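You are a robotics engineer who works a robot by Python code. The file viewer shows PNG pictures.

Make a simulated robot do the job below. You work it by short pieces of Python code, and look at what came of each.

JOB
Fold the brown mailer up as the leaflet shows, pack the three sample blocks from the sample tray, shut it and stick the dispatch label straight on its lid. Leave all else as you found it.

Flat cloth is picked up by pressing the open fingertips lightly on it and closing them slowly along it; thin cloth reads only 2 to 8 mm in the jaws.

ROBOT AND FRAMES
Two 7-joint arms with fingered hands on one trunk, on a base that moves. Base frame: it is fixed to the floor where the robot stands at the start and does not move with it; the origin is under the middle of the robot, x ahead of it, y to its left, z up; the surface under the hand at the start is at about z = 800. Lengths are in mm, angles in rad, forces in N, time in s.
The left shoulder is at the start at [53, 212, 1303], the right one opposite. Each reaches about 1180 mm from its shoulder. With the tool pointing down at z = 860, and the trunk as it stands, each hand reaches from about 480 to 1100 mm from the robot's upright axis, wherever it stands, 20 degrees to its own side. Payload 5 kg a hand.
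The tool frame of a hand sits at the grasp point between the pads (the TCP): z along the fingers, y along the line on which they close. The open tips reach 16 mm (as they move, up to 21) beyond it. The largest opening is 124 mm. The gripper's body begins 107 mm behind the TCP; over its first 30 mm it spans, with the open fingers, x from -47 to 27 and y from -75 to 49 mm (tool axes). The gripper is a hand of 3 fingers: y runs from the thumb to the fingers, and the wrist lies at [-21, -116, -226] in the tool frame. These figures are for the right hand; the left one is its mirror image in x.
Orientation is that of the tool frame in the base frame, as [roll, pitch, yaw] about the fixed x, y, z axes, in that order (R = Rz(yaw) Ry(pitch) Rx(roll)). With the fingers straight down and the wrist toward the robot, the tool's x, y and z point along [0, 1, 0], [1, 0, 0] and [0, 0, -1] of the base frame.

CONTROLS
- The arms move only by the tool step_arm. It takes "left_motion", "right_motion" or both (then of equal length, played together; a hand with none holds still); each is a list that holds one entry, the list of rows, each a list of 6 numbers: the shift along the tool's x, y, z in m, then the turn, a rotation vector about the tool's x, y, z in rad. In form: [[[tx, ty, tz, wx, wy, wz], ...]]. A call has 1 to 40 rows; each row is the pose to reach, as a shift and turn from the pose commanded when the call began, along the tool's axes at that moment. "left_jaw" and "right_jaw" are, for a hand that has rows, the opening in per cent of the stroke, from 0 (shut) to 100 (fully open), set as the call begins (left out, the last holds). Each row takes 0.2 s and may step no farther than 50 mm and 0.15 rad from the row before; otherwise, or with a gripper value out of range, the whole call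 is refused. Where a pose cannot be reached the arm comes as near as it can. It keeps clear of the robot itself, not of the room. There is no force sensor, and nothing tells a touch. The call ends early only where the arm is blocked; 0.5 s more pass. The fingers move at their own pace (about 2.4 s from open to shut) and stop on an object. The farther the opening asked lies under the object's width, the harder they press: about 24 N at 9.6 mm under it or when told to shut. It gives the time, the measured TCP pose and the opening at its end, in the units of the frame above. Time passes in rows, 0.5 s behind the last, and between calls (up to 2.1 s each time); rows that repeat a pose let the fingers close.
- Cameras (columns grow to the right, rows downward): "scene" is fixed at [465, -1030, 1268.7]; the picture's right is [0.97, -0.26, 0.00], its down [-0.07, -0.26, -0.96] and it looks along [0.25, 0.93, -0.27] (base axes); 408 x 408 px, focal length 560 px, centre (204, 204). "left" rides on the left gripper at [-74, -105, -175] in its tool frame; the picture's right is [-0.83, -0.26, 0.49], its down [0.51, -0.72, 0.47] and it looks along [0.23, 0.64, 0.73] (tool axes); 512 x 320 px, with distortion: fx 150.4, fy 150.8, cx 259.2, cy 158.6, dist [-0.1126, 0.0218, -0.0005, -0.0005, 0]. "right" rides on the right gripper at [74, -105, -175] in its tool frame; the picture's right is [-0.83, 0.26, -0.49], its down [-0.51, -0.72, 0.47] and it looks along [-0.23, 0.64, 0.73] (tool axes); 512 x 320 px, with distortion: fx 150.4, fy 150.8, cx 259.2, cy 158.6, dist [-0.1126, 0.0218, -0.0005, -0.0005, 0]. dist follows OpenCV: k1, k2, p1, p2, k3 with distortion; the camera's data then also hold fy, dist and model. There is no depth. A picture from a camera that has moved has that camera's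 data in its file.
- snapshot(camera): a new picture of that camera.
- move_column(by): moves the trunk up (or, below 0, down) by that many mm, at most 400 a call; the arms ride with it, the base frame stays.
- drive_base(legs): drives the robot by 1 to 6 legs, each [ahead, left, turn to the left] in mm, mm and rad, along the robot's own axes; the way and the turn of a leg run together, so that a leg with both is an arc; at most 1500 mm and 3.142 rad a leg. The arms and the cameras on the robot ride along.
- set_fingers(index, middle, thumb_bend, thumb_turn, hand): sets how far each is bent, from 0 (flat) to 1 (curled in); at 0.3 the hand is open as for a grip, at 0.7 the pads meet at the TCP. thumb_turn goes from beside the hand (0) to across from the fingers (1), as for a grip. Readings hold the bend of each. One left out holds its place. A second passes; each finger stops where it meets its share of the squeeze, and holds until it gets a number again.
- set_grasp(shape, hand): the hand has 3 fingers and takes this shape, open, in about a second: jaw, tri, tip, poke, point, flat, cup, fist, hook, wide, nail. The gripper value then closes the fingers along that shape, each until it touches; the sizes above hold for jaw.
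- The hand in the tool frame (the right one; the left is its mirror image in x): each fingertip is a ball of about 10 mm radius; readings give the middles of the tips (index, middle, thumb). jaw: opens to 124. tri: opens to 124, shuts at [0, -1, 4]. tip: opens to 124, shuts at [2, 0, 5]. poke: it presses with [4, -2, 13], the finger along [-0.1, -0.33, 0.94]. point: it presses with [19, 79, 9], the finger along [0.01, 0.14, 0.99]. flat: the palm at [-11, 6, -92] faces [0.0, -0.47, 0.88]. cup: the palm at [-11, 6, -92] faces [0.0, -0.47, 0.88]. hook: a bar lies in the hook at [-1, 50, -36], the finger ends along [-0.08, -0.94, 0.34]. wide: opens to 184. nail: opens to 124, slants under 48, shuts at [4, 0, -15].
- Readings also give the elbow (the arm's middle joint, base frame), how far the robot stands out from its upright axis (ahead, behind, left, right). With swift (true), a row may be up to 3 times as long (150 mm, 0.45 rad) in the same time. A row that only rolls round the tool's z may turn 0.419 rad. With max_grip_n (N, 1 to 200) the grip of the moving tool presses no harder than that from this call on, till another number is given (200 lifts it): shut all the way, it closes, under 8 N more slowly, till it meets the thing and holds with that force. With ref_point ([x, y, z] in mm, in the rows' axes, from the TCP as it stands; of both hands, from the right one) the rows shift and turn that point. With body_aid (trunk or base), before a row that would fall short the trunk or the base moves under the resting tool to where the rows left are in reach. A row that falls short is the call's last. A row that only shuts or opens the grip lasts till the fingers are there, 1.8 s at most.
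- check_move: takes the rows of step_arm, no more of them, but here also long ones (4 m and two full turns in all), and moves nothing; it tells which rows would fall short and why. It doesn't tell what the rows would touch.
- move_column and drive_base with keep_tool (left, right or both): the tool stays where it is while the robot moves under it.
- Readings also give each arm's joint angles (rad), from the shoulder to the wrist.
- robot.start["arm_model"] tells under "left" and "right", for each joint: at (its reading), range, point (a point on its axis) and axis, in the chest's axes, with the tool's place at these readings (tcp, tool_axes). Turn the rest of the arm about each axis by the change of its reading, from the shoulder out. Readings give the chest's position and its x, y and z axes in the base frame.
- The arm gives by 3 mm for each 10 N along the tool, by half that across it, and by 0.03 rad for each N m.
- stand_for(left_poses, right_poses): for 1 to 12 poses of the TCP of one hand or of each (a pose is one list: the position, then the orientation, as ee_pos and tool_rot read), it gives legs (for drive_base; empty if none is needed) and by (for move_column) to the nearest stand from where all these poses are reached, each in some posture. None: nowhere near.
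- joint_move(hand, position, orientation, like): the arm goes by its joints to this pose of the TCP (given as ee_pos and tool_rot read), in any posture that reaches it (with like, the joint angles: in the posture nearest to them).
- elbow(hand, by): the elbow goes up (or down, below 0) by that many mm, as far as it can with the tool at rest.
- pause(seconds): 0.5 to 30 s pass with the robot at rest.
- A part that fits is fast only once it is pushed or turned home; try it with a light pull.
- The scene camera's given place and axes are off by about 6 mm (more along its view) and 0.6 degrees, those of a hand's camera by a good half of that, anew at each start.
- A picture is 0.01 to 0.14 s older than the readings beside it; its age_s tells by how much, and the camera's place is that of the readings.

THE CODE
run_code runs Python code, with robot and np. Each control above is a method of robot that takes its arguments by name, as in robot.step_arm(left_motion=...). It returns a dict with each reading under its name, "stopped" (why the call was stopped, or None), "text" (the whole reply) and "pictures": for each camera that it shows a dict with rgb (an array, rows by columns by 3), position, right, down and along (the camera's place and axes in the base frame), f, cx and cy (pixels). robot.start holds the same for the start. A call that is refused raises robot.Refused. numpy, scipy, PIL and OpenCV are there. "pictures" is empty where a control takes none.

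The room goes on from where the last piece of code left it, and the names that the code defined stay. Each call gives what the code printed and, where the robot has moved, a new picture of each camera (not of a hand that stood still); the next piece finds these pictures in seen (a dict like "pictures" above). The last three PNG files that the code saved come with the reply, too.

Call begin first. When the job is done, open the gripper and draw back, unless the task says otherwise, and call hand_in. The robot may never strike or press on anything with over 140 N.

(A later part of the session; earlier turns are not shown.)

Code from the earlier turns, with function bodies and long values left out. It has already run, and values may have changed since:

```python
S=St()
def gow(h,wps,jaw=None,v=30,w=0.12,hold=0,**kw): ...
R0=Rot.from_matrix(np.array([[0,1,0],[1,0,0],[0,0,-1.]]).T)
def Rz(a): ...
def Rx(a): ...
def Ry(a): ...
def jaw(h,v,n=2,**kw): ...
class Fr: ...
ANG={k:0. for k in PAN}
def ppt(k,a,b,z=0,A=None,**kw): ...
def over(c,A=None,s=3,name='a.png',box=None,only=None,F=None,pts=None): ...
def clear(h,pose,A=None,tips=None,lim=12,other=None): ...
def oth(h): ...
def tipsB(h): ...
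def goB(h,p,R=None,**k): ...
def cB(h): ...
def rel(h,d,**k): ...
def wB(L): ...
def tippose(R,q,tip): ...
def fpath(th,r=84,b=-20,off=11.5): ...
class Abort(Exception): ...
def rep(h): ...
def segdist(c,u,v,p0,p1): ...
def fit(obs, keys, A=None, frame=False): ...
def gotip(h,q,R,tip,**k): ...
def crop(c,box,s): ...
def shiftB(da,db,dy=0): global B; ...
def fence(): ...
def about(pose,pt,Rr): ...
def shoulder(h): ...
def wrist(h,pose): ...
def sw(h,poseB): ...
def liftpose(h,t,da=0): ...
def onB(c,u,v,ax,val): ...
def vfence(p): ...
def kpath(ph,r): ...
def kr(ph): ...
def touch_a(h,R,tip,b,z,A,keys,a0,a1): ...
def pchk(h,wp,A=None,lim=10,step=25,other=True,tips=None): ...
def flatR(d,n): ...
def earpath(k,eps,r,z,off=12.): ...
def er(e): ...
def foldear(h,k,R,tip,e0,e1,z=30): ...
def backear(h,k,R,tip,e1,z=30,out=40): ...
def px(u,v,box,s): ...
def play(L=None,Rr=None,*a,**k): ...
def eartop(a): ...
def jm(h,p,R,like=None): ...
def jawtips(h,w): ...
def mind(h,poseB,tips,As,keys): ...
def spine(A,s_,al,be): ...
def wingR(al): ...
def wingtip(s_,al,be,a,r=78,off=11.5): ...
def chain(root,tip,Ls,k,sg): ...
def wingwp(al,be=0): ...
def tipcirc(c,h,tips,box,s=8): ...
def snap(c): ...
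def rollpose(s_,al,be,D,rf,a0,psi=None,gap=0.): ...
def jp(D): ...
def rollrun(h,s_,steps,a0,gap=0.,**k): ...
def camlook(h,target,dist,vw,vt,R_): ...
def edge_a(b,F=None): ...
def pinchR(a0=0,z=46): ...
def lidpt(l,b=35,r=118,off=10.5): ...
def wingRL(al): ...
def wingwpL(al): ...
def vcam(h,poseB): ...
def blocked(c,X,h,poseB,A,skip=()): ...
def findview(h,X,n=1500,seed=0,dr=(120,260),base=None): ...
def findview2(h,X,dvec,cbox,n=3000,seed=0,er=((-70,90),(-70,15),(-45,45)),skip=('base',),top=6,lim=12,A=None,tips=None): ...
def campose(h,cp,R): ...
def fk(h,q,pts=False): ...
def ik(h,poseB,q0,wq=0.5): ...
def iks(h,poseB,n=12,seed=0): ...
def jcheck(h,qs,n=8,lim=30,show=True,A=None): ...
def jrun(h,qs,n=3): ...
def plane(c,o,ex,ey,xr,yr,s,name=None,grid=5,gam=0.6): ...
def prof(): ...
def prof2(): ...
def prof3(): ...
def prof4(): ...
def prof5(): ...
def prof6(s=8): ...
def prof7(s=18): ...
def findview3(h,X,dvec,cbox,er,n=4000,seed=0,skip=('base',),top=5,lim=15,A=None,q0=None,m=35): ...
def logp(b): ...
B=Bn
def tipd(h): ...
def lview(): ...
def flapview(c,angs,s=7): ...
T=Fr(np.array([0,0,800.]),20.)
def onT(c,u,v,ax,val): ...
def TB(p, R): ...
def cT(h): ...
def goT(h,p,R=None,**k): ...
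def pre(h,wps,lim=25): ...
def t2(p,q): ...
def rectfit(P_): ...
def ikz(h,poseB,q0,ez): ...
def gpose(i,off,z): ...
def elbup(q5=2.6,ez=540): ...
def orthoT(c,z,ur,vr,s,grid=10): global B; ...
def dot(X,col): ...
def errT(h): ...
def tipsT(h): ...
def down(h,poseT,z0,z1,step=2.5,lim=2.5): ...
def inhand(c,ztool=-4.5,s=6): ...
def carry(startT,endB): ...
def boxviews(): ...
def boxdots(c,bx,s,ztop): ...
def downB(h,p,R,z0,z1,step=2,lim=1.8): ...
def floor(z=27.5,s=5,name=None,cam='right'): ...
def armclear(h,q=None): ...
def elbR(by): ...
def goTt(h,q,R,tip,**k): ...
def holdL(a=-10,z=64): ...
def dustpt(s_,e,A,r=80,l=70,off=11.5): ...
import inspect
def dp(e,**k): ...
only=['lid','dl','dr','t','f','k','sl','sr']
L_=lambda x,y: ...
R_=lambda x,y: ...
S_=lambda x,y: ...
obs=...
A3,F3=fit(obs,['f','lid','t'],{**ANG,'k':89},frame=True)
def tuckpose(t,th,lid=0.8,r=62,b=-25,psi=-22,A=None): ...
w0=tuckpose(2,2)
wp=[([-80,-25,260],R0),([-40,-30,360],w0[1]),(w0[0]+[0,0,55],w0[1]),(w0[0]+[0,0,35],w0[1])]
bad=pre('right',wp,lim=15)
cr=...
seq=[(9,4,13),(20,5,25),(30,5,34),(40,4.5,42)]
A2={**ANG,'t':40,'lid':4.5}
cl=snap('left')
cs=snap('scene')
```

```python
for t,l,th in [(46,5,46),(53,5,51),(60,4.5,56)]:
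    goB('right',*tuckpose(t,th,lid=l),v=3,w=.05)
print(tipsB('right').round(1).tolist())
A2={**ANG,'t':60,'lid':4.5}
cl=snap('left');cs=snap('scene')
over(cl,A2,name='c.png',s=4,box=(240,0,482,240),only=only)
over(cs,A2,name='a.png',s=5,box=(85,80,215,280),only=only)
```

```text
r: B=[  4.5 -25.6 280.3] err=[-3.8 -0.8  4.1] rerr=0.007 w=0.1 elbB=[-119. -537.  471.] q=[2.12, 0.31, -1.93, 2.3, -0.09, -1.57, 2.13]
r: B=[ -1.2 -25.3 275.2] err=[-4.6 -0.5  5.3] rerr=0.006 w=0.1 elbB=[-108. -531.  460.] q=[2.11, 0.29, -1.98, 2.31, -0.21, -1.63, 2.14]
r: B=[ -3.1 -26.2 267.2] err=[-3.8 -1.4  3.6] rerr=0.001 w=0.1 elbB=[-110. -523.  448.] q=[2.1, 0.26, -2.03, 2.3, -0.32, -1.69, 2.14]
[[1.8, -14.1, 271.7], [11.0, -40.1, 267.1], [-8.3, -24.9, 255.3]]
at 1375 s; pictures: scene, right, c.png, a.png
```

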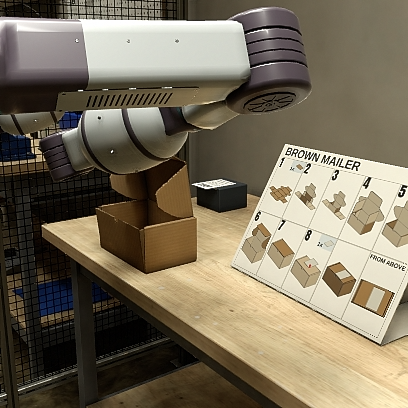

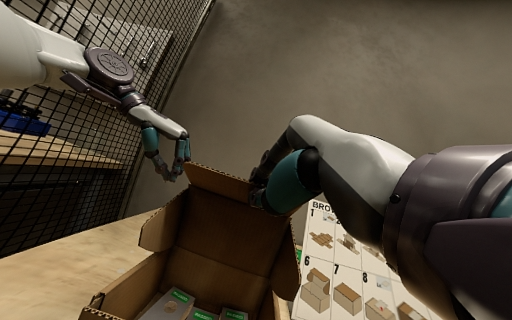

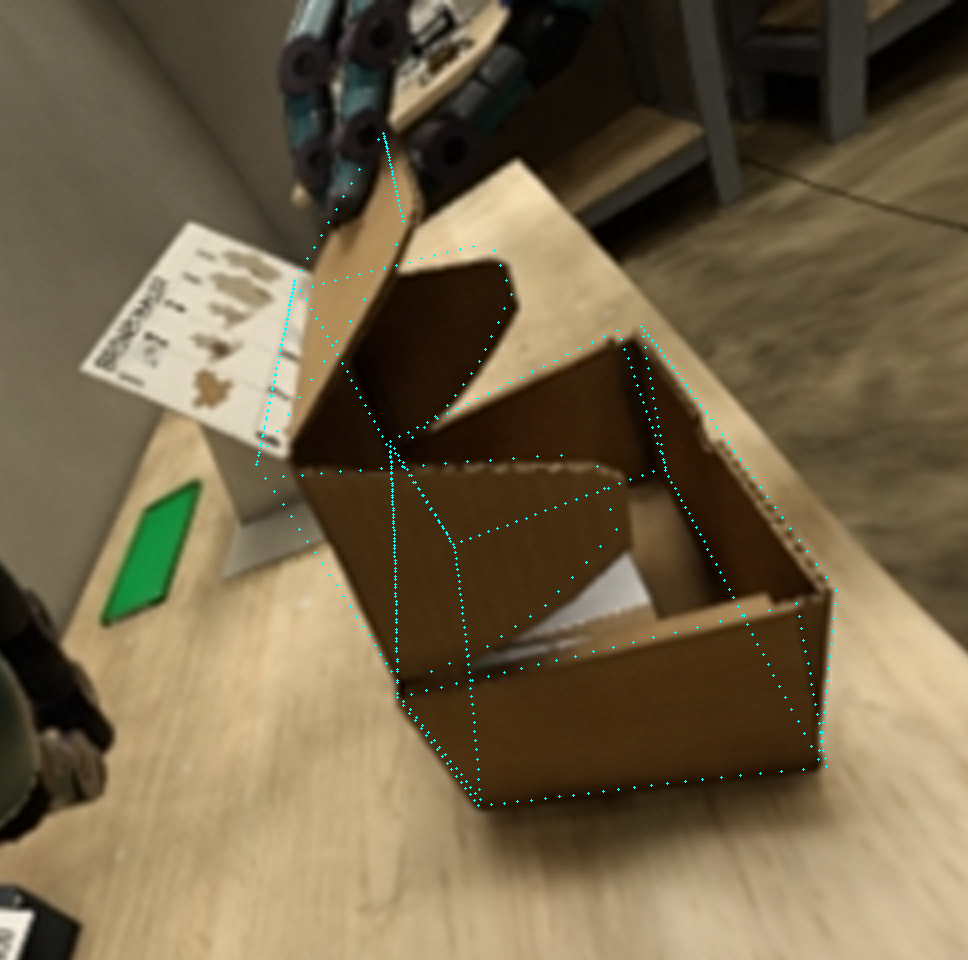

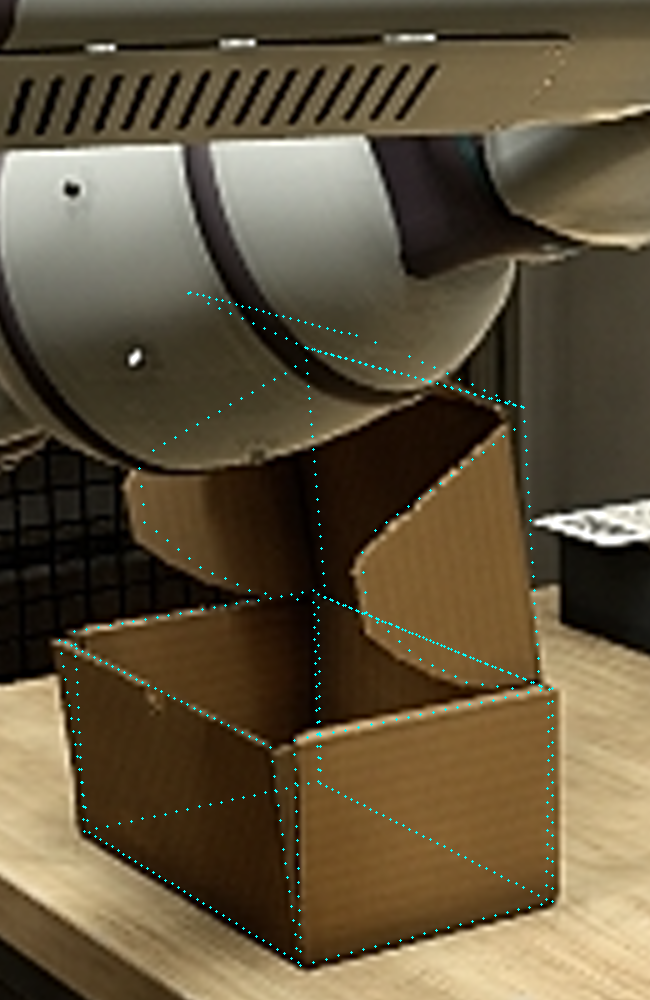

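```python
for t,l,th in [(72,3,63),(84,2,70),(96,1,76)]:
    goB('right',*tuckpose(t,th,lid=l,r=60),v=4,w=.05)
print(tipsB('right').round(1).tolist(),armclear('right'))
A2={**ANG,'t':92,'lid':3}
cl=snap('left');cs=snap('scene')
over(cl,A2,name='c.png',s=4,box=(240,0,482,240),only=only)
```

```text
r: B=[ -2.  -25.7 255.2] err=[-3.5 -0.9  3.1] rerr=0.008 w=0.1 elbB=[-109. -508.  429.] q=[2.05, 0.24, -2.11, 2.25, -0.5, -1.74, 2.13]
r: B=[ -1.4 -24.6 243. ] err=[-2.6  0.2  2.6] rerr=0.010 w=0.1 elbB=[-112. -518.  381.] q=[1.95, 0.25, -2.11, 2.2, -0.71, -1.74, 2.06]
r: B=[ -0.3 -24.9 232.2] err=[-3.5 -0.   3.8] rerr=0.012 w=0.1 elbB=[-125. -529.  329.] q=[1.83, 0.29, -2.07, 2.13, -0.91, -1.69, 1.99]
[[2.6, -14.5, 235.5], [12.5, -37.3, 236.8], [0.6, -24.2, 216.6]] {'leaflet': 262, 'box': 113, 'table': 143}
at 1378 s; pictures: scene, right, c.png
```

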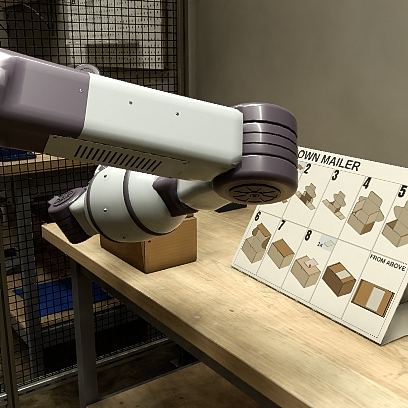

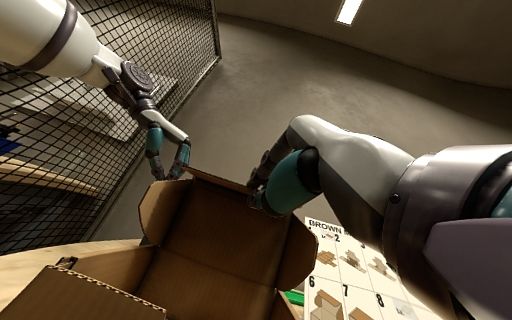

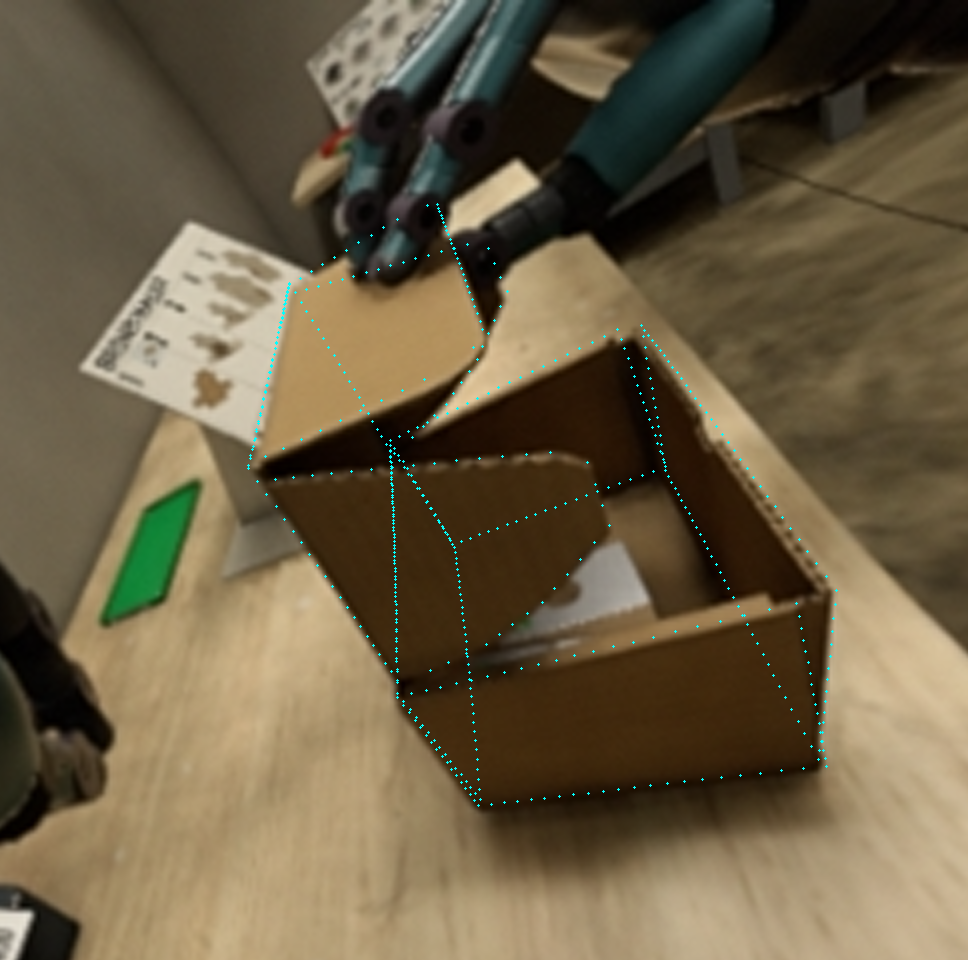

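```python
goB('right',*tuckpose(104,78,lid=1,r=60),v=3,w=.05)
cl=snap('left');over(cl,{**ANG,'t':101,'lid':3},name='a.png',s=4,box=(240,0,482,240),only=only)
for t,l,th in [(90,2,72),(78,3,66),(68,3,60),(62,3,57)]:
    goB('right',*tuckpose(t,th,lid=l,r=60),v=5,w=.06)
jaw('right',jp(50),7)
p_,R_c=cB('right')
goB('right',p_-R_c.apply([0,0,50]),R_c,v=12)
A2={**ANG,'t':64,'lid':3}
cl=snap('left');cs=snap('scene')
over(cl,A2,name='c.png',s=4,box=(240,0,482,240),only=only)
```

```text
r: B=[ 1.000e-01 -2.620e+01  2.259e+02] err=[-4.4 -1.4  5.9] rerr=0.019 w=0.1 elbB=[-134. -536.  304.] q=[1.77, 0.3, -2.04, 2.1, -0.99, -1.66, 1.96]
r: B=[ -1.9 -25.4 234.8] err=[-2.7 -0.5  0.9] rerr=0.014 w=0.1 elbB=[-138. -547.  309.] q=[1.78, 0.32, -1.99, 2.17, -0.86, -1.62, 1.93]
r: B=[ -2.2 -27.  247.3] err=[-2.  -2.1  1.5] rerr=0.005 w=0.1 elbB=[-137. -555.  320.] q=[1.8, 0.34, -1.92, 2.23, -0.71, -1.6, 1.91]
r: B=[  0.8 -26.1 257.3] err=[-2.1 -1.2  1. ] rerr=0.005 w=0.1 elbB=[-135. -555.  333.] q=[1.82, 0.35, -1.86, 2.26, -0.55, -1.58, 1.9]
r: B=[  5.6 -25.1 262.9] err=[-0.  -0.2  0.6] rerr=0.004 w=0.1 elbB=[-134. -557.  341.] q=[1.83, 0.36, -1.83, 2.27, -0.47, -1.57, 1.9]
r: B=[-35.7 -45.8 286.7] err=[-2.5 -2.3 -0.8] rerr=0.003 w=29.2 elbB=[-138. -569.  351.] q=[1.85, 0.38, -1.82, 2.39, -0.45, -1.65, 1.85]
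at 1387 s; pictures: scene, right, a.png, c.png
```

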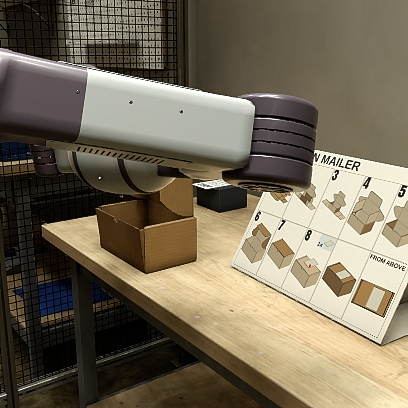

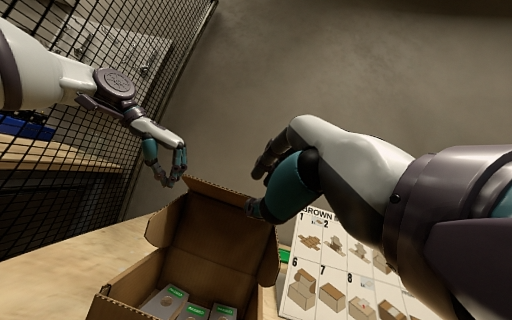

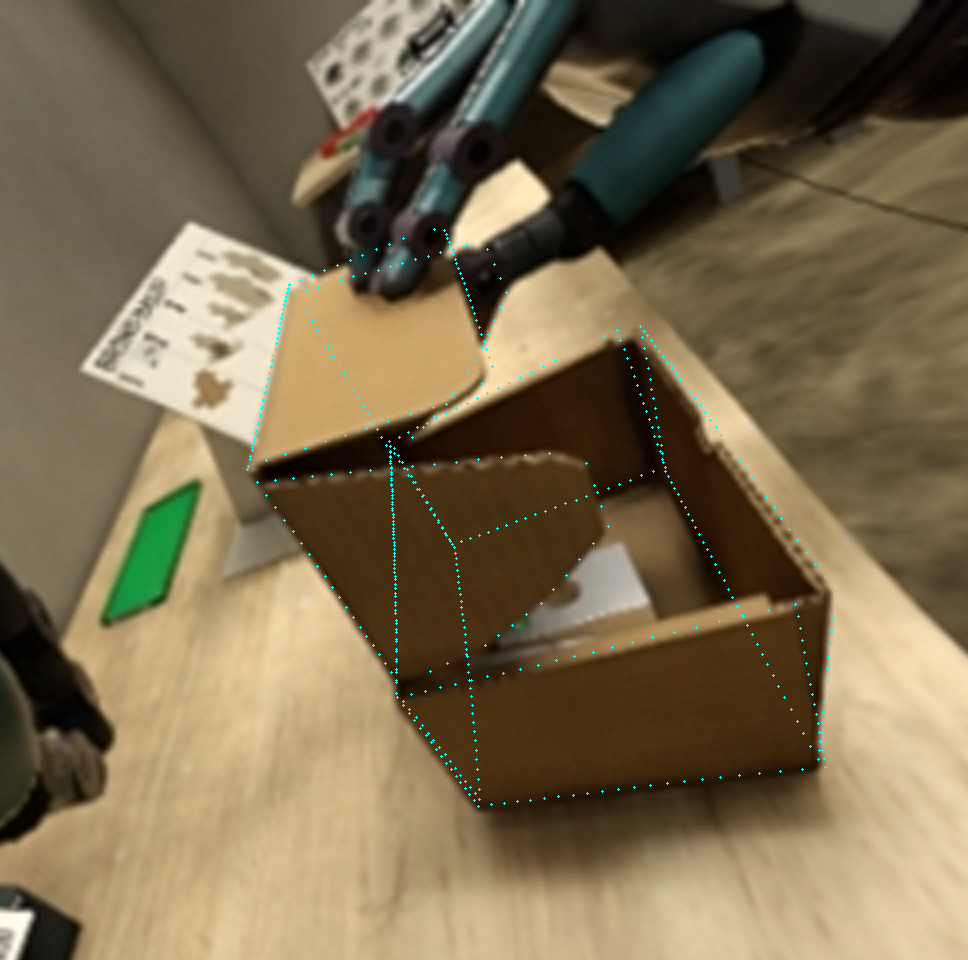

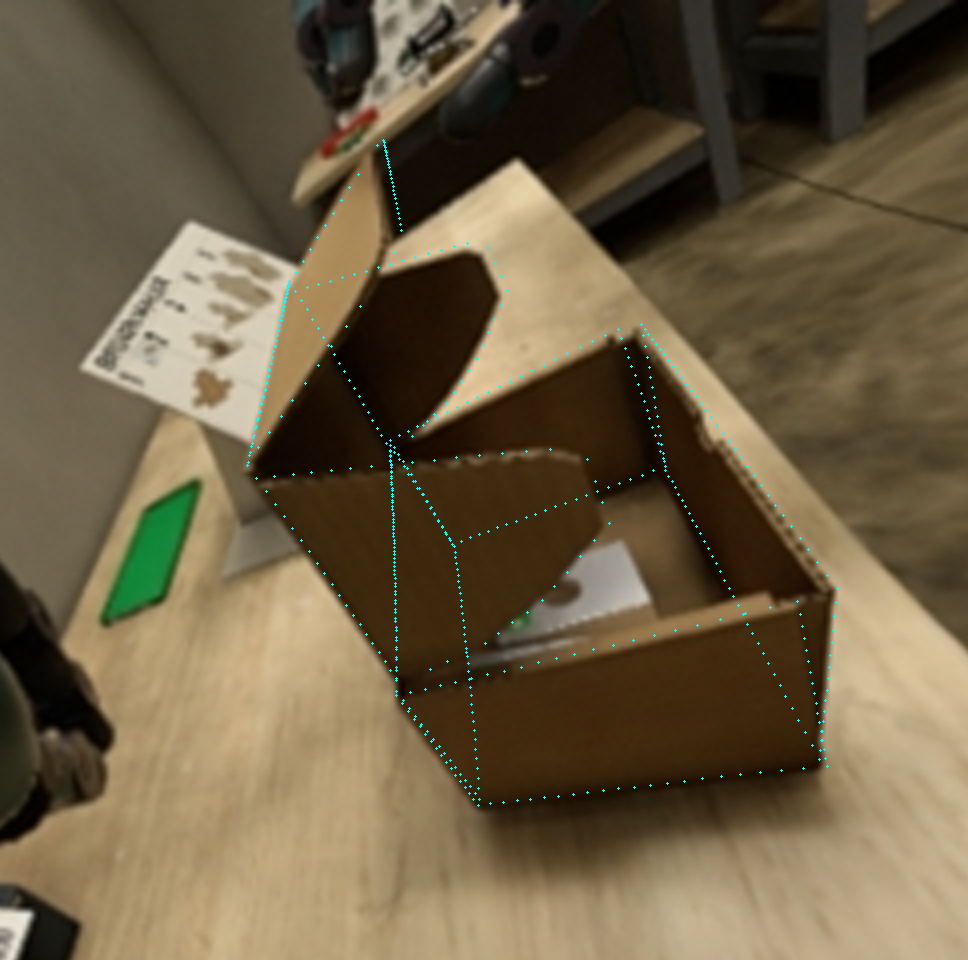

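```python
ANG.update(t=60,lid=3)
from scipy.optimize import brentq
def fingc(lid,l,A=None,off=12.5): return ppt('lid',167.5+l,0,-off,A={**(A or ANG),'lid':lid})
def handat(F,th,D,b=0):
    R=Ry(-th)*R0
    p=F-R.apply([0,D/2,5]);p[1]=b
    return p,R
def straddle(lid,t,l,D,A=None,off=12.5):
    A={**(A or ANG),'lid':lid,'t':t};F=fingc(lid,l,A)
    Tc=lambda r: ppt('t',297.5+r,0,-off,A=A)
    r=brentq(lambda r:np.linalg.norm(Tc(r)-F)-D,5,140);v=F-Tc(r)
    th=np.degrees(np.arctan2(v[2],v[0]))+1.3
    return th,r,F,Tc(r),ppt('t',297.5+78,0,0,A=A)
for D,l in [(72,108),(76,104),(80,98)]:
    print('D',D,'l',l)
    for lid,t in [(45,60),(45,75),(45,90),(46,104),(53,104),(58,104),(61,104)]:
        th,r,F,Tc,tp_=straddle(lid,t,l,D);print(lid,t,round(th,1),round(r,1),F.round(),Tc.round(),tp_.round())
print(ppt('f',-167.5,0),ppt('k',167.5,0))
q=np.array(S.last['right_joint angles'])
for lid,l,th,D in [(-3,112,-5,130),(20,110,-6,130),(45,108,-10,130),(45,108,-10,72),(46,108,25,72),(60,108,40,72),(88,108,10,72)]:
    w_=handat(fingc(lid,l),th,D);q,e=ik('right',w_,q);print(w_[0].round(),q.round(2),round(e,1),sw('right',w_),armclear('right',q))
```

```text
D 72 l 108
45 60 -5.3 45.6 [  2.   0. 189.] [-70.   0. 197.] [-98.   0. 177.]
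45 75 5.2 47.4 [  2.   0. 189.] [-70.   0. 184.] [-91.   0. 158.]
45 90 16.7 50.7 [  2.   0. 189.] [-68.   0. 170.] [-79.   0. 142.]
46 104 29.5 55.0 [  0.   0. 188.] [-63.   0. 154.] [-64.   0. 128.]
53 104 36.5 55.0 [-10.   0. 179.] [-68.   0. 137.] [-66.   0. 111.]
58 104 41.5 55.0 [-16.   0. 172.] [-71.   0. 125.] [-67.   0. 100.]
61 104 44.5 55.0 [-20.   0. 167.] [-72.   0. 118.] [-66.   0.  93.]
D 76 l 104
45 60 -6.9 46.5 [  5.   0. 186.] [-71.   0. 197.] [-98.   0. 177.]
45 75 3.4 49.0 [  5.   0. 186.] [-71.   0. 183.] [-91.   0. 158.]
45 90 14.9 53.0 [  5.   0. 186.] [-69.   0. 168.] [-79.   0. 142.]
46 104 27.9 58.3 [  3.   0. 185.] [-65.   0. 151.] [-64.   0. 128.]
53 104 34.9 58.3 [ -6.   0. 176.] [-70.   0. 134.] [-66.   0. 111.]
58 104 39.9 58.3 [-13.   0. 170.] [-72.   0. 122.] [-67.   0. 100.]
61 104 42.9 58.3 [-16.   0. 165.] [-73.   0. 115.] [-66.   0.  93.]
D 80 l 98
45 60 -9.8 45.6 [  9.   0. 182.] [-70.   0. 197.] [-98.   0. 177.]
45 75 0.2 48.8 [  9.   0. 182.] [-71.   0. 183.] [-91.   0. 158.]
45 90 11.5 54.0 [  9.   0. 182.] [-70.   0. 167.] [-79.   0. 142.]
46 104 24.7 60.7 [  7.   0. 181.] [-66.   0. 149.] [-64.   0. 128.]
53 104 31.7 60.7 [ -2.   0. 173.] [-71.   0. 132.] [-66.   0. 111.]
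58 104 36.7 60.7 [ -8.   0. 166.] [-73.   0. 120.] [-67.   0. 100.]
61 104 39.7 60.7 [-11.   0. 162.] [-74.   0. 113.] [-66.   0.  93.]
[-76.60963902   0.         101.94397238] [ 67.77141925   0.         102.48454106]
[ 24.   0. 224.] [ 1.77  0.1  -1.28  1.85  0.79 -1.84  1.4 ] 0.0 612 {'leaflet': 246, 'box': 101, 'table': 236}
[-20.   0. 222.] [ 1.75  0.1  -1.28  1.94  0.81 -1.91  1.47] 0.0 580 {'leaflet': 244, 'box': 112, 'table': 227}
[-61.   0. 205.] [ 1.71  0.1  -1.28  1.99  0.86 -1.95  1.52] 0.0 561 {'leaflet': 239, 'box': 111, 'table': 207}
[-33.   0. 200.] [ 1.72  0.1  -1.28  1.93  0.85 -1.91  1.47] 0.0 583 {'leaflet': 240, 'box': 98, 'table': 211}
[-34.   0. 177.] [ 1.77  0.12 -1.64  2.15  0.22 -1.92  1.68] 0.0 501 {'leaflet': 243, 'box': 127, 'table': 222}
[-49.   0. 150.] [ 1.54  0.12 -1.7   2.16 -0.32 -1.96  1.53] 0.0 497 {'leaflet': 231, 'box': 133, 'table': 124}
[-76.   0. 119.] [ 1.49  0.12 -1.45  2.13  0.25 -1.96  1.49] 0.0 508 {'leaflet': 231, 'box': 124, 'table': 112}
at 1387 s; pictures: none, as the robot has not moved
```

```python
PSI=-8
def handat(F,th,D,b=0):
    R=Ry(-th)*Rx(-PSI)*R0
    p=F-R.apply([-4,D/2,5]);p[1]=b
    return p,R
gow('right',wB([([-25,-35,335],Ry(-35)*Rx(15)*R0)]),v=20)
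elbR(150)
w1=handat(fingc(-3,108),-3,130)
wp=[([w1[0][0],0,335],w1[1])]
pre('right',wp,lim=15)
gow('right',wB(wp),v=20);jaw('right',jp(130),8,max_grip_n=25)
elbup(ez=580)
print(S.last['right_fingertips'])
print(pchk('right',[w1],lim=15))
```

```text
r: B=[-25.8 -33.2 334. ] err=[-0.8  1.8 -1. ] rerr=0.006 w=29.2 elbB=[-116. -535.  394.] q=[1.93, 0.3, -1.48, 2.36, 0.25, -1.75, 1.72]
[ 2.24  0.29 -1.74  2.36  0.39 -1.65  2.04] {'leaflet': 357, 'box': 234, 'table': 397}
   [ 2.16  0.21 -1.43  1.89  1.14 -1.57  1.61] 0.0 598 {'leaflet': 330, 'box': 226, 'table': 412}
r: B=[2.340e+01 1.000e-01 3.385e+02] err=[0.2 0.1 3.5] rerr=0.006 w=29.7 elbB=[-112. -492.  542.] q=[2.25, 0.22, -1.52, 1.89, 1.19, -1.49, 1.65]
r: B=[ 23.3   0.5 338.5] err=[0. 0. 0.] rerr=0.000 w=111.9 elbB=[-117. -493.  566.] q=[2.27, 0.22, -1.57, 1.89, 1.21, -1.44, 1.67] {'leaflet': 378, 'box': 244, 'table': 475}
[[9.5, 64.8, 4.6], [-16.1, 65.3, 4.4], [0.0, -65.5, 4.2]]
  near ([23.0, 0.0, 242.0], {'lid': (14, 'index'), 't': (14, 'index')})
  near ([23.0, 0.0, 218.0], {'lid': (13, 'index'), 't': (13, 'thumb')})
[([23.0, 0.0, 242.0], {'lid': (14, 'index'), 't': (14, 'index')}), ([23.0, 0.0, 218.0], {'lid': (13, 'index'), 't': (13, 'thumb')})]
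at 1397 s; pictures: scene, right
```

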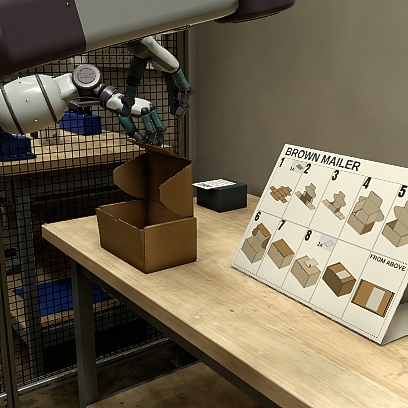

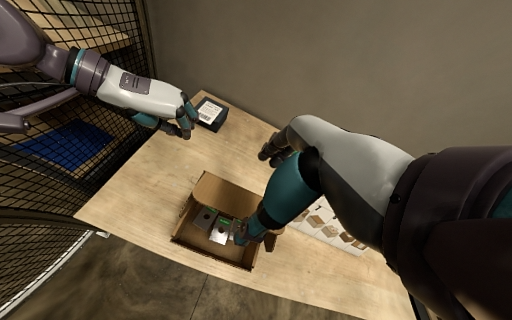

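```python
LF=108
for lid in (5,15,25,35,45):
    w_=handat(fingc(lid,LF),-5,130);print(lid,w_[0].round(),clear('right',B.pose(*w_),{**ANG,'lid':lid},lim=20,tips=S.last['right_fingertips']))
goB('right',*w1,v=15)
gow('right',wB([handat(fingc(lid,LF),-5,130) for lid in (3,10,18,26)]),v=5)
print(S.last['right_fingertips'])
def look3(A,fr=None):
    global cl,cr,cs
    cl=snap('left');cs=snap('scene');cr=snap('right')
    over(cl,A,name='c.png',s=4,box=(260,10,482,220),only=only)
    over(cs,A,name='a.png',s=6,box=(85,130,215,280),only=only)
    crop(cr,(130,110,350,290),4,'b.png') if False else over(cr,A,name='b.png',s=4,box=(130,110,350,300),only=[])
look3({**ANG,'lid':26})
```

```text
5 [  8.   0. 222.] {'lid': (2, 'middle'), 't': (11, 'index')}
15 [-11.   0. 221.] {'lid': (1, 'middle'), 't': (13, 'index')}
25 [-29.   0. 217.] {'lid': (1, 'middle'), 't': (13, 'index')}
35 [-47.   0. 210.] {'lid': (1, 'middle'), 't': (13, 'index')}
45 [-63.   0. 200.] {'lid': (1, 'middle'), 't': (14, 'index')}
r: B=[ 24.7   0.3 217.1] err=[ 1.6  0.3 -1.2] rerr=0.002 w=111.9 elbB=[-103. -494.  496.] q=[2.14, 0.21, -1.7, 1.92, 1.03, -1.37, 1.75]
r: B=[-30.2  -0.3 215.9] err=[ 0.6 -0.3 -0.9] rerr=0.005 w=110.4 elbB=[-107. -492.  498.] q=[2.14, 0.21, -1.68, 2.03, 1.04, -1.43, 1.83]
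[[9.5, 64.8, 4.6], [-17.1, 64.0, 4.9], [0.0, -65.5, 4.2]]
at 1402 s; pictures: scene, right, c.png, a.png, b.png
```

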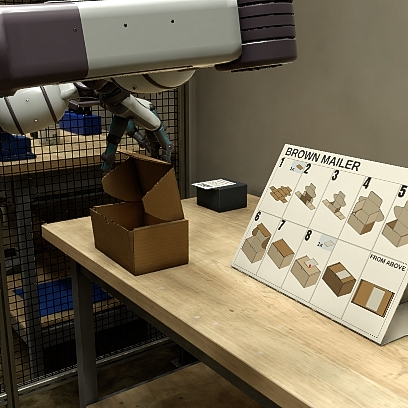

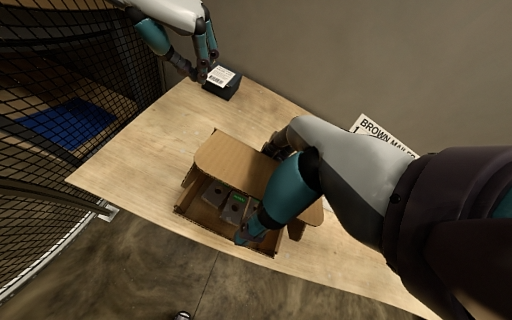

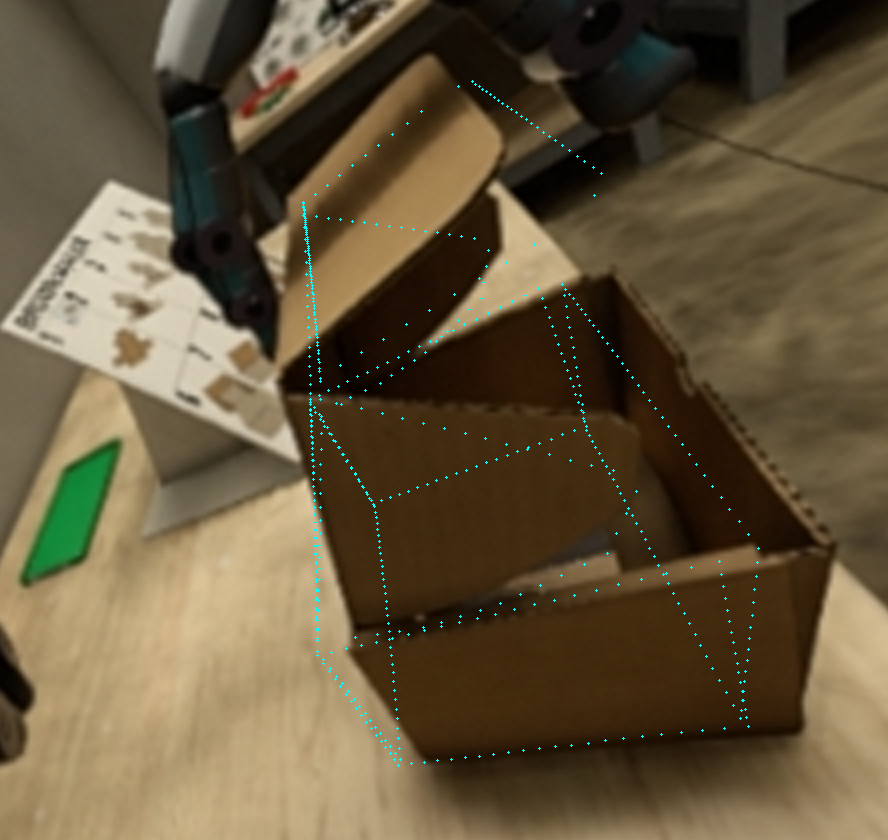

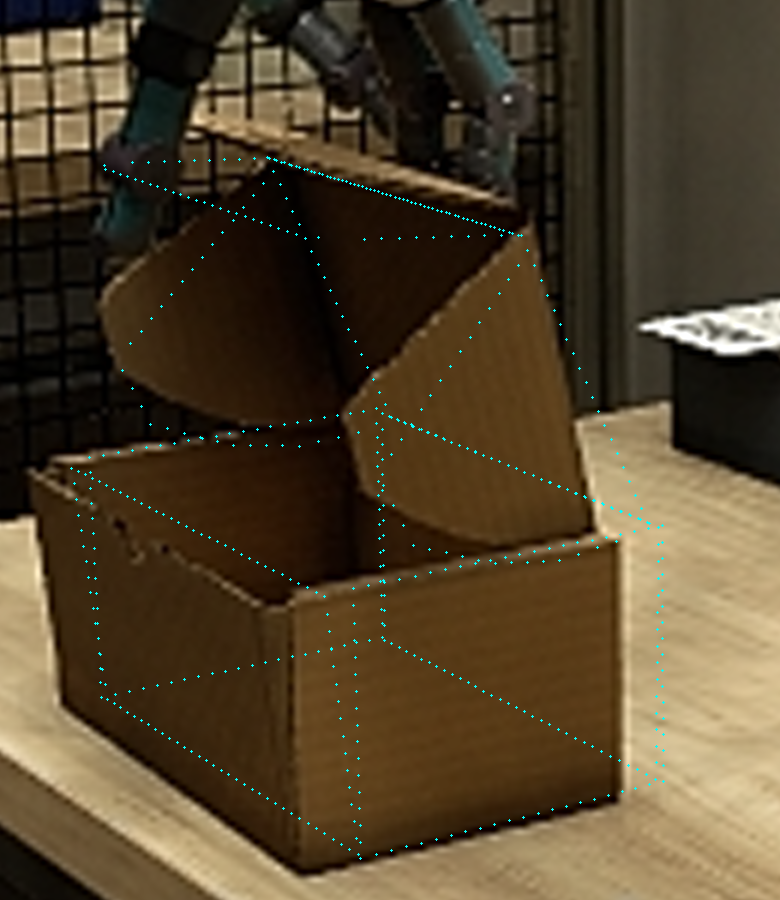

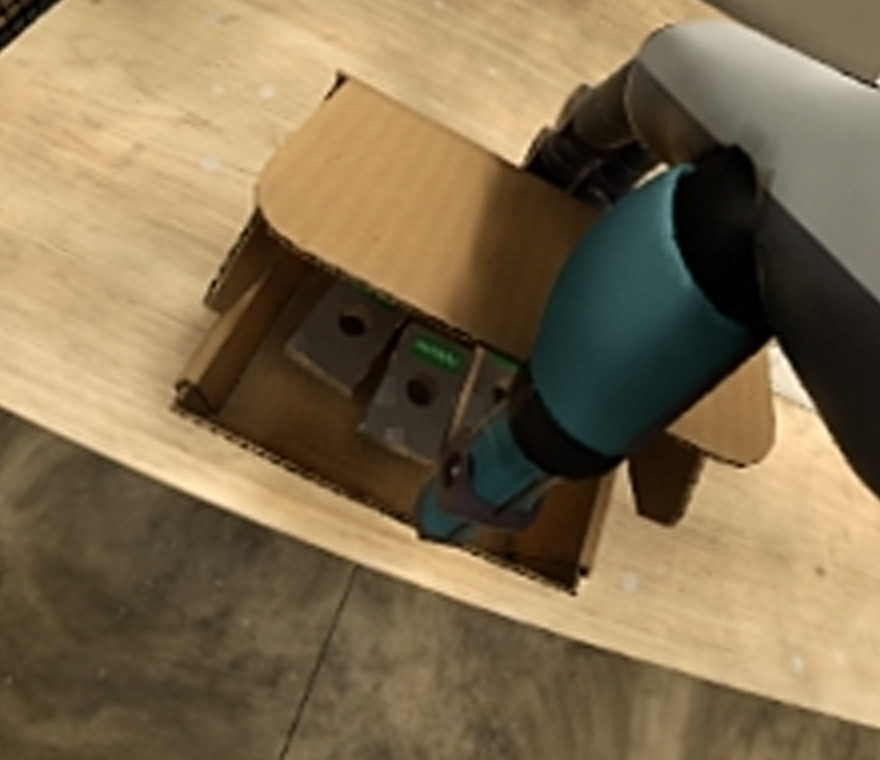

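```python
L_=lambda x,y:(cl,260+x/4,10+y/4);R_=lambda x,y:(cr,130+x/4,110+y/4);S_=lambda x,y:(cs,85+x/6,130+y/6)
obs=[(*L_(802,728),'sl',(-67,107)),(*L_(420,758),'sl',(67,107)),(*L_(348,650),'sl',(67,210)),(*L_(836,546),'f',(-167.5,103.5)),(*L_(614,274),'f',(-167.5,-103.5)),
(*S_(302,874),'sr',(-67,-107)),(*S_(620,798),'sr',(67,-107)),(*S_(620,538),'sr',(67,-210)),(*S_(30,470),'f',(-167.5,103.5)),(*S_(63,708),'f',(-66,103.5)),(*S_(266,606),'f',(-167.5,-103.5)),(*S_(530,215),'lid',(297.5,-96)),
(*R_(170,408),'f',(-167.5,103.5)),(*R_(576,595),'f',(-167.5,-103.5)),(*R_(341,72),'lid',(297.5,96)),(*L_(278,382),'lid',(297.5,96)),(*R_(205,303),'dl',(252,190)),(*R_(672,527),'dr',(252,-190)),(*S_(343,412),'dr',(252,-190)),(*S_(360,485),'dr',(225,-190)),(*S_(592,532),'k',(167.5,-96))]
A3,F3=fit(obs,['f','k','lid','dl','dr'],{**ANG,'lid':15},frame=True)
print(T.i(F3.p([0,0,0])),F3.yaw)
over(cs,A3,F=F3,name='a.png',s=12,box=(130,185,200,240),only=[])
over(cl,A3,F=F3,name='c.png',s=7,box=(330,60,470,190),only=[])
over(cr,A3,F=F3,name='b.png',s=4,box=(130,110,350,300),only=only)
```

```text
{'f': 83.9, 'k': 92.0, 'lid': 9.5, 'dl': 85.8, 'dr': 82.5, 'da': -16.5, 'db': 1.9, 'dyaw': -2.3} res [ 0.8  1.3  0.8  0.7 -0.8 -0.6  0.4 -0.2 -0.1 -2.2  0.4 -1.1 -0.1 -0.7
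 -0.4 -0.4  1.3  0.1  2.1 -1.  -0.1 -0.4 -0.3 -1.1  1.2  0.2 -0.6 -0.9
  0.3 -0.2 -1.3 -1.4 -0.5  0.9 -0.6  0.1  0.5  0.7  0.2  0.2  0.   0.4]
[688.64723788 -14.17442666   0.        ] 18.05741218958537
at 1402 s; pictures: a.png, c.png, b.png
```

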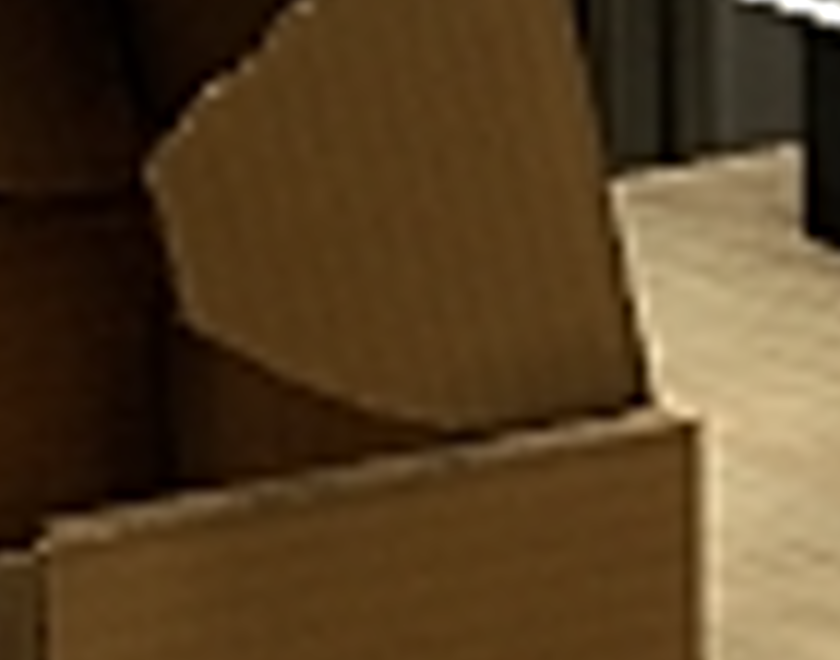

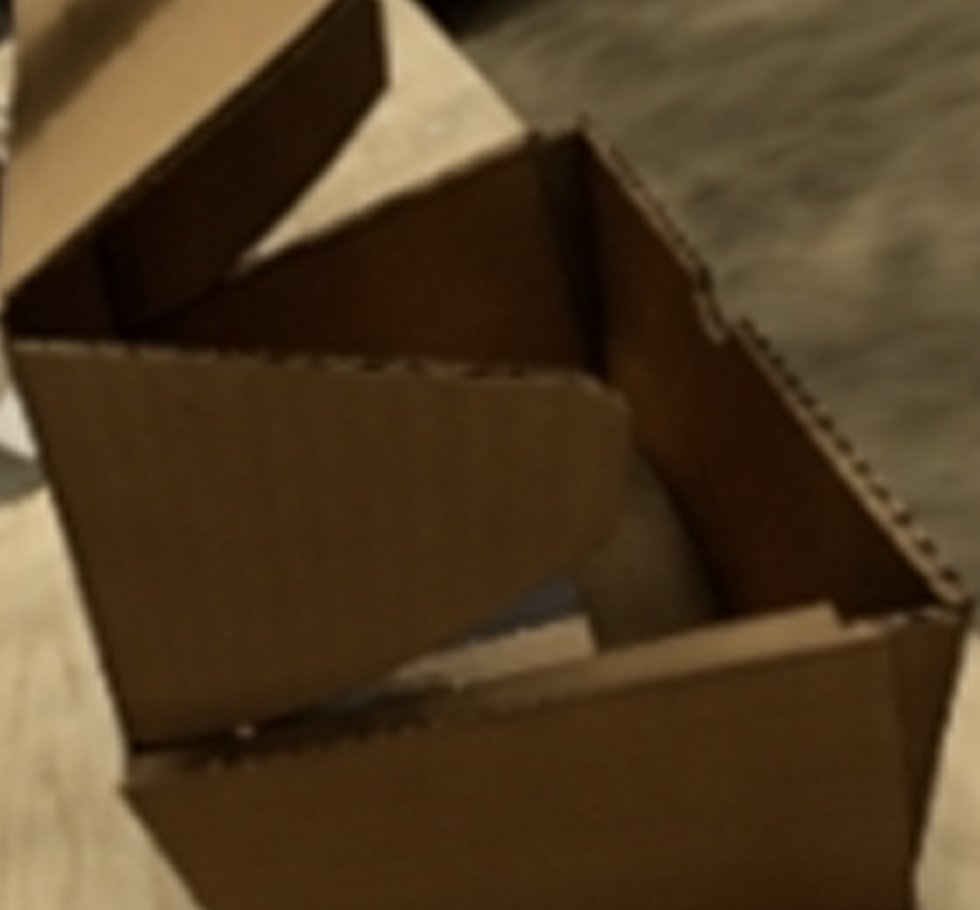

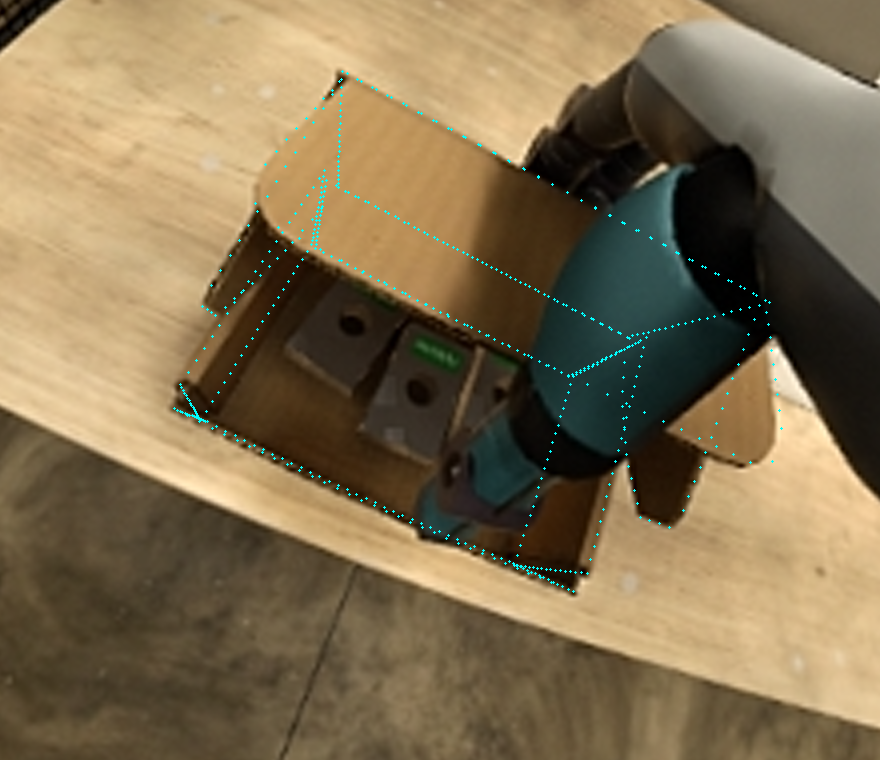

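```python
shiftB(-16.5,1.9,-2.3);ANG.update(f=84,k=91.5,lid=10,dl=86,dr=82.5)
print(S.last['left_fingertips'],tipsB('right').round(1).tolist())
tm=np.array(S.last['left_fingertips'][1],float)
q0=np.array(S.last['left_joint angles'])
for yaw,pit in [(-50,-40),(-55,-45),(-45,-35),(-40,-40),(-60,-35)]:
    R=Rz(yaw)*Ry(pit)*R0
    w_=tippose(R,[-81,5,27],tm);q,e=ik('left',w_,q0);J=fk('left',q,True)[2]
    print(yaw,pit,w_[0].round(),q.round(2),round(e,1),sw('left',w_),vfence(J[3]),armclear('left',q),clear('left',B.pose(*w_),lim=25,other=oth('left')),vcam('left',w_)['position'].round())
```

```text
[[-7.2, 4.6, 5.0], [14.9, 1.9, 3.5], [0.6, -7.4, 2.0]] [[50.2, 9.8, 207.4], [50.2, -16.5, 203.5], [-79.2, -4.8, 217.1]]
-50 -40 [-95.  -2.  28.] [-0.07  0.65  0.16  2.25  1.64 -0.61 -1.03] 0.0 462 328 {'leaflet': 484, 'box': 129, 'table': 127} {'base': (19, 'middle'), 'f': (-8, 'middle'), 'table': (12, 'thumb')} [-275.   98.   95.]
-55 -45 [-95.  -0.  28.] [-0.04  0.57  0.2   2.18  1.84 -0.76 -1.25] 0.0 491 358 {'leaflet': 485, 'box': 127, 'table': 103} {'base': (19, 'middle'), 'f': (-5, 'middle'), 'table': (11, 'thumb')} [-270.  119.   78.]
-45 -35 [-94.  -3.  29.] [ 0.14  1.37 -0.46  2.32  2.04  0.2  -1.12] 0.0 435 172 {'leaflet': 482, 'box': 132, 'table': 149} {'base': (19, 'middle'), 'f': (-11, 'middle'), 'table': (13, 'thumb')} [-278.   76.  112.]
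-40 -40 [-93.  -4.  28.] [-0.07  1.21 -0.25  2.32  1.98  0.19 -1.17] 0.0 434 189 {'leaflet': 487, 'box': 145, 'table': 150} {'base': (19, 'middle'), 'f': (-8, 'middle'), 'table': (12, 'thumb')} [-289.   63.   95.]
-60 -35 [-96.   1.  29.] [ 0.01  0.77  0.12  2.21  1.72 -0.74 -1.04] 0.0 479 290 {'leaflet': 474, 'box': 110, 'table': 120} {'base': (19, 'middle'), 'f': (-10, 'middle'), 'table': (13, 'thumb')} [-253.  125.  112.]
at 1402 s; pictures: none, as the robot has not moved
```

```python
for yaw,pit in [(-50,-55),(-40,-55),(-30,-58),(-45,-60),(-35,-62)]:
    R=Rz(yaw)*Ry(pit)*R0
    w_=tippose(R,[-81,8,32],tm);q,e=ik('left',w_,q0);J=fk('left',q,True)[2]
    print(yaw,pit,w_[0].round(),q.round(2),round(e,1),sw('left',w_),vfence(J[3]),armclear('left',q),clear('left',B.pose(*w_),lim=25,other=oth('left')),vcam('left',w_)['position'].round(),B.i(wrist('left',B.pose(*w_))).round())
```

```text
-50 -55 [-95.   1.  32.] [-0.05  0.37  0.27  2.14  1.96 -0.83 -1.45] 0.0 506 439 {'leaflet': 493, 'box': 148, 'table': 100} {'base': (23, 'middle'), 'f': (-3, 'middle'), 'table': (14, 'thumb')} [-283.  110.   47.] [-241.  208.   67.]
-40 -55 [-94.  -1.  32.] [-0.11  0.29  0.26  2.21  1.87 -0.66 -1.43] 0.0 479 469 {'leaflet': 495, 'box': 163, 'table': 130} {'base': (23, 'middle'), 'f': (-3, 'middle'), 'table': (14, 'thumb')} [-297.   73.   47.] [-273.  177.   67.]
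-30 -58 [-92.  -3.  32.] [-0.14  0.97 -0.26  2.24  1.18  0.44 -0.59] 0.0 466 235 {'leaflet': 494, 'box': 182, 'table': 153} {'base': (23, 'middle'), 'f': (-2, 'middle'), 'table': (13, 'thumb')} [-306.   35.   36.] [-301.  142.   54.]
-45 -60 [-94.   0.  32.] [-0.06  0.24  0.3   2.13  2.   -0.83 -1.55] 0.0 509 492 {'leaflet': 494, 'box': 159, 'table': 109} {'base': (23, 'middle'), 'f': (-1, 'middle'), 'table': (12, 'thumb')} [-291.   92.   29.] [-259.  195.   45.]
-35 -62 [-93.  -2.  32.] [-0.1   0.11  0.31  2.17  1.96 -0.73 -1.62] 0.0 492 551 {'leaflet': 494, 'box': 176, 'table': 137} {'base': (23, 'middle'), 'f': (-1, 'middle'), 'table': (12, 'thumb')} [-302.   54.   21.] [-289.  161.   36.]
at 1402 s; pictures: none, as the robot has not moved
```

```python
RS=Rz(-48)*Ry(-52)*R0
ws=tippose(RS,[-81,8,32],tm)
wp=[([30,230,180],Rz(-64)*Ry(-30)*R0),([-90,200,120],Rz(-62)*Ry(-45)*R0),([-135,110,70],Rz(-55)*Ry(-52)*R0),(ws[0]+[-30,0,4],RS),(ws[0]+[-15,0,0],RS)]
bad=pre('left',wp,lim=11)
if not bad:
    gow('left',wB(wp),v=25,w=.1);print(fence(),tipsB('left').round(1).tolist())
    cl=snap('left');over(cl,name='c.png',s=2,only=only)
```

```text
[ 0.38  0.98  0.35  1.78  2.01 -1.27 -1.05] 0.0 635 {'leaflet': 635, 'box': 294, 'table': 214}
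   [ 0.07  0.63  0.62  1.95  2.11 -1.31 -1.23] 0.0 577 {'leaflet': 660, 'box': 302, 'table': 169}
   [-0.06  0.37  0.58  2.11  2.03 -1.17 -1.33] 0.0 517 {'leaflet': 602, 'box': 241, 'table': 141}
   [-0.08  0.19  0.38  2.23  1.77 -0.97 -1.33] 0.0 472 {'leaflet': 516, 'box': 173, 'table': 140}
   [-0.04  0.2   0.37  2.2   1.76 -0.97 -1.32] 0.0 482 {'leaflet': 504, 'box': 160, 'table': 124}
l: B=[-110.     1.    32.6] err=[-0.3  0.  -0.1] rerr=0.003 w=0.0 elbB=[-704.  187.   46.] q=[-0.08, 0.3, 0.31, 2.2, 1.83, -0.84, -1.35]
464 [[-110.8, -8.9, 33.1], [-96.4, 8.1, 32.0], [-111.6, 3.6, 25.5]]
at 1407 s; pictures: scene, left, c.png
```

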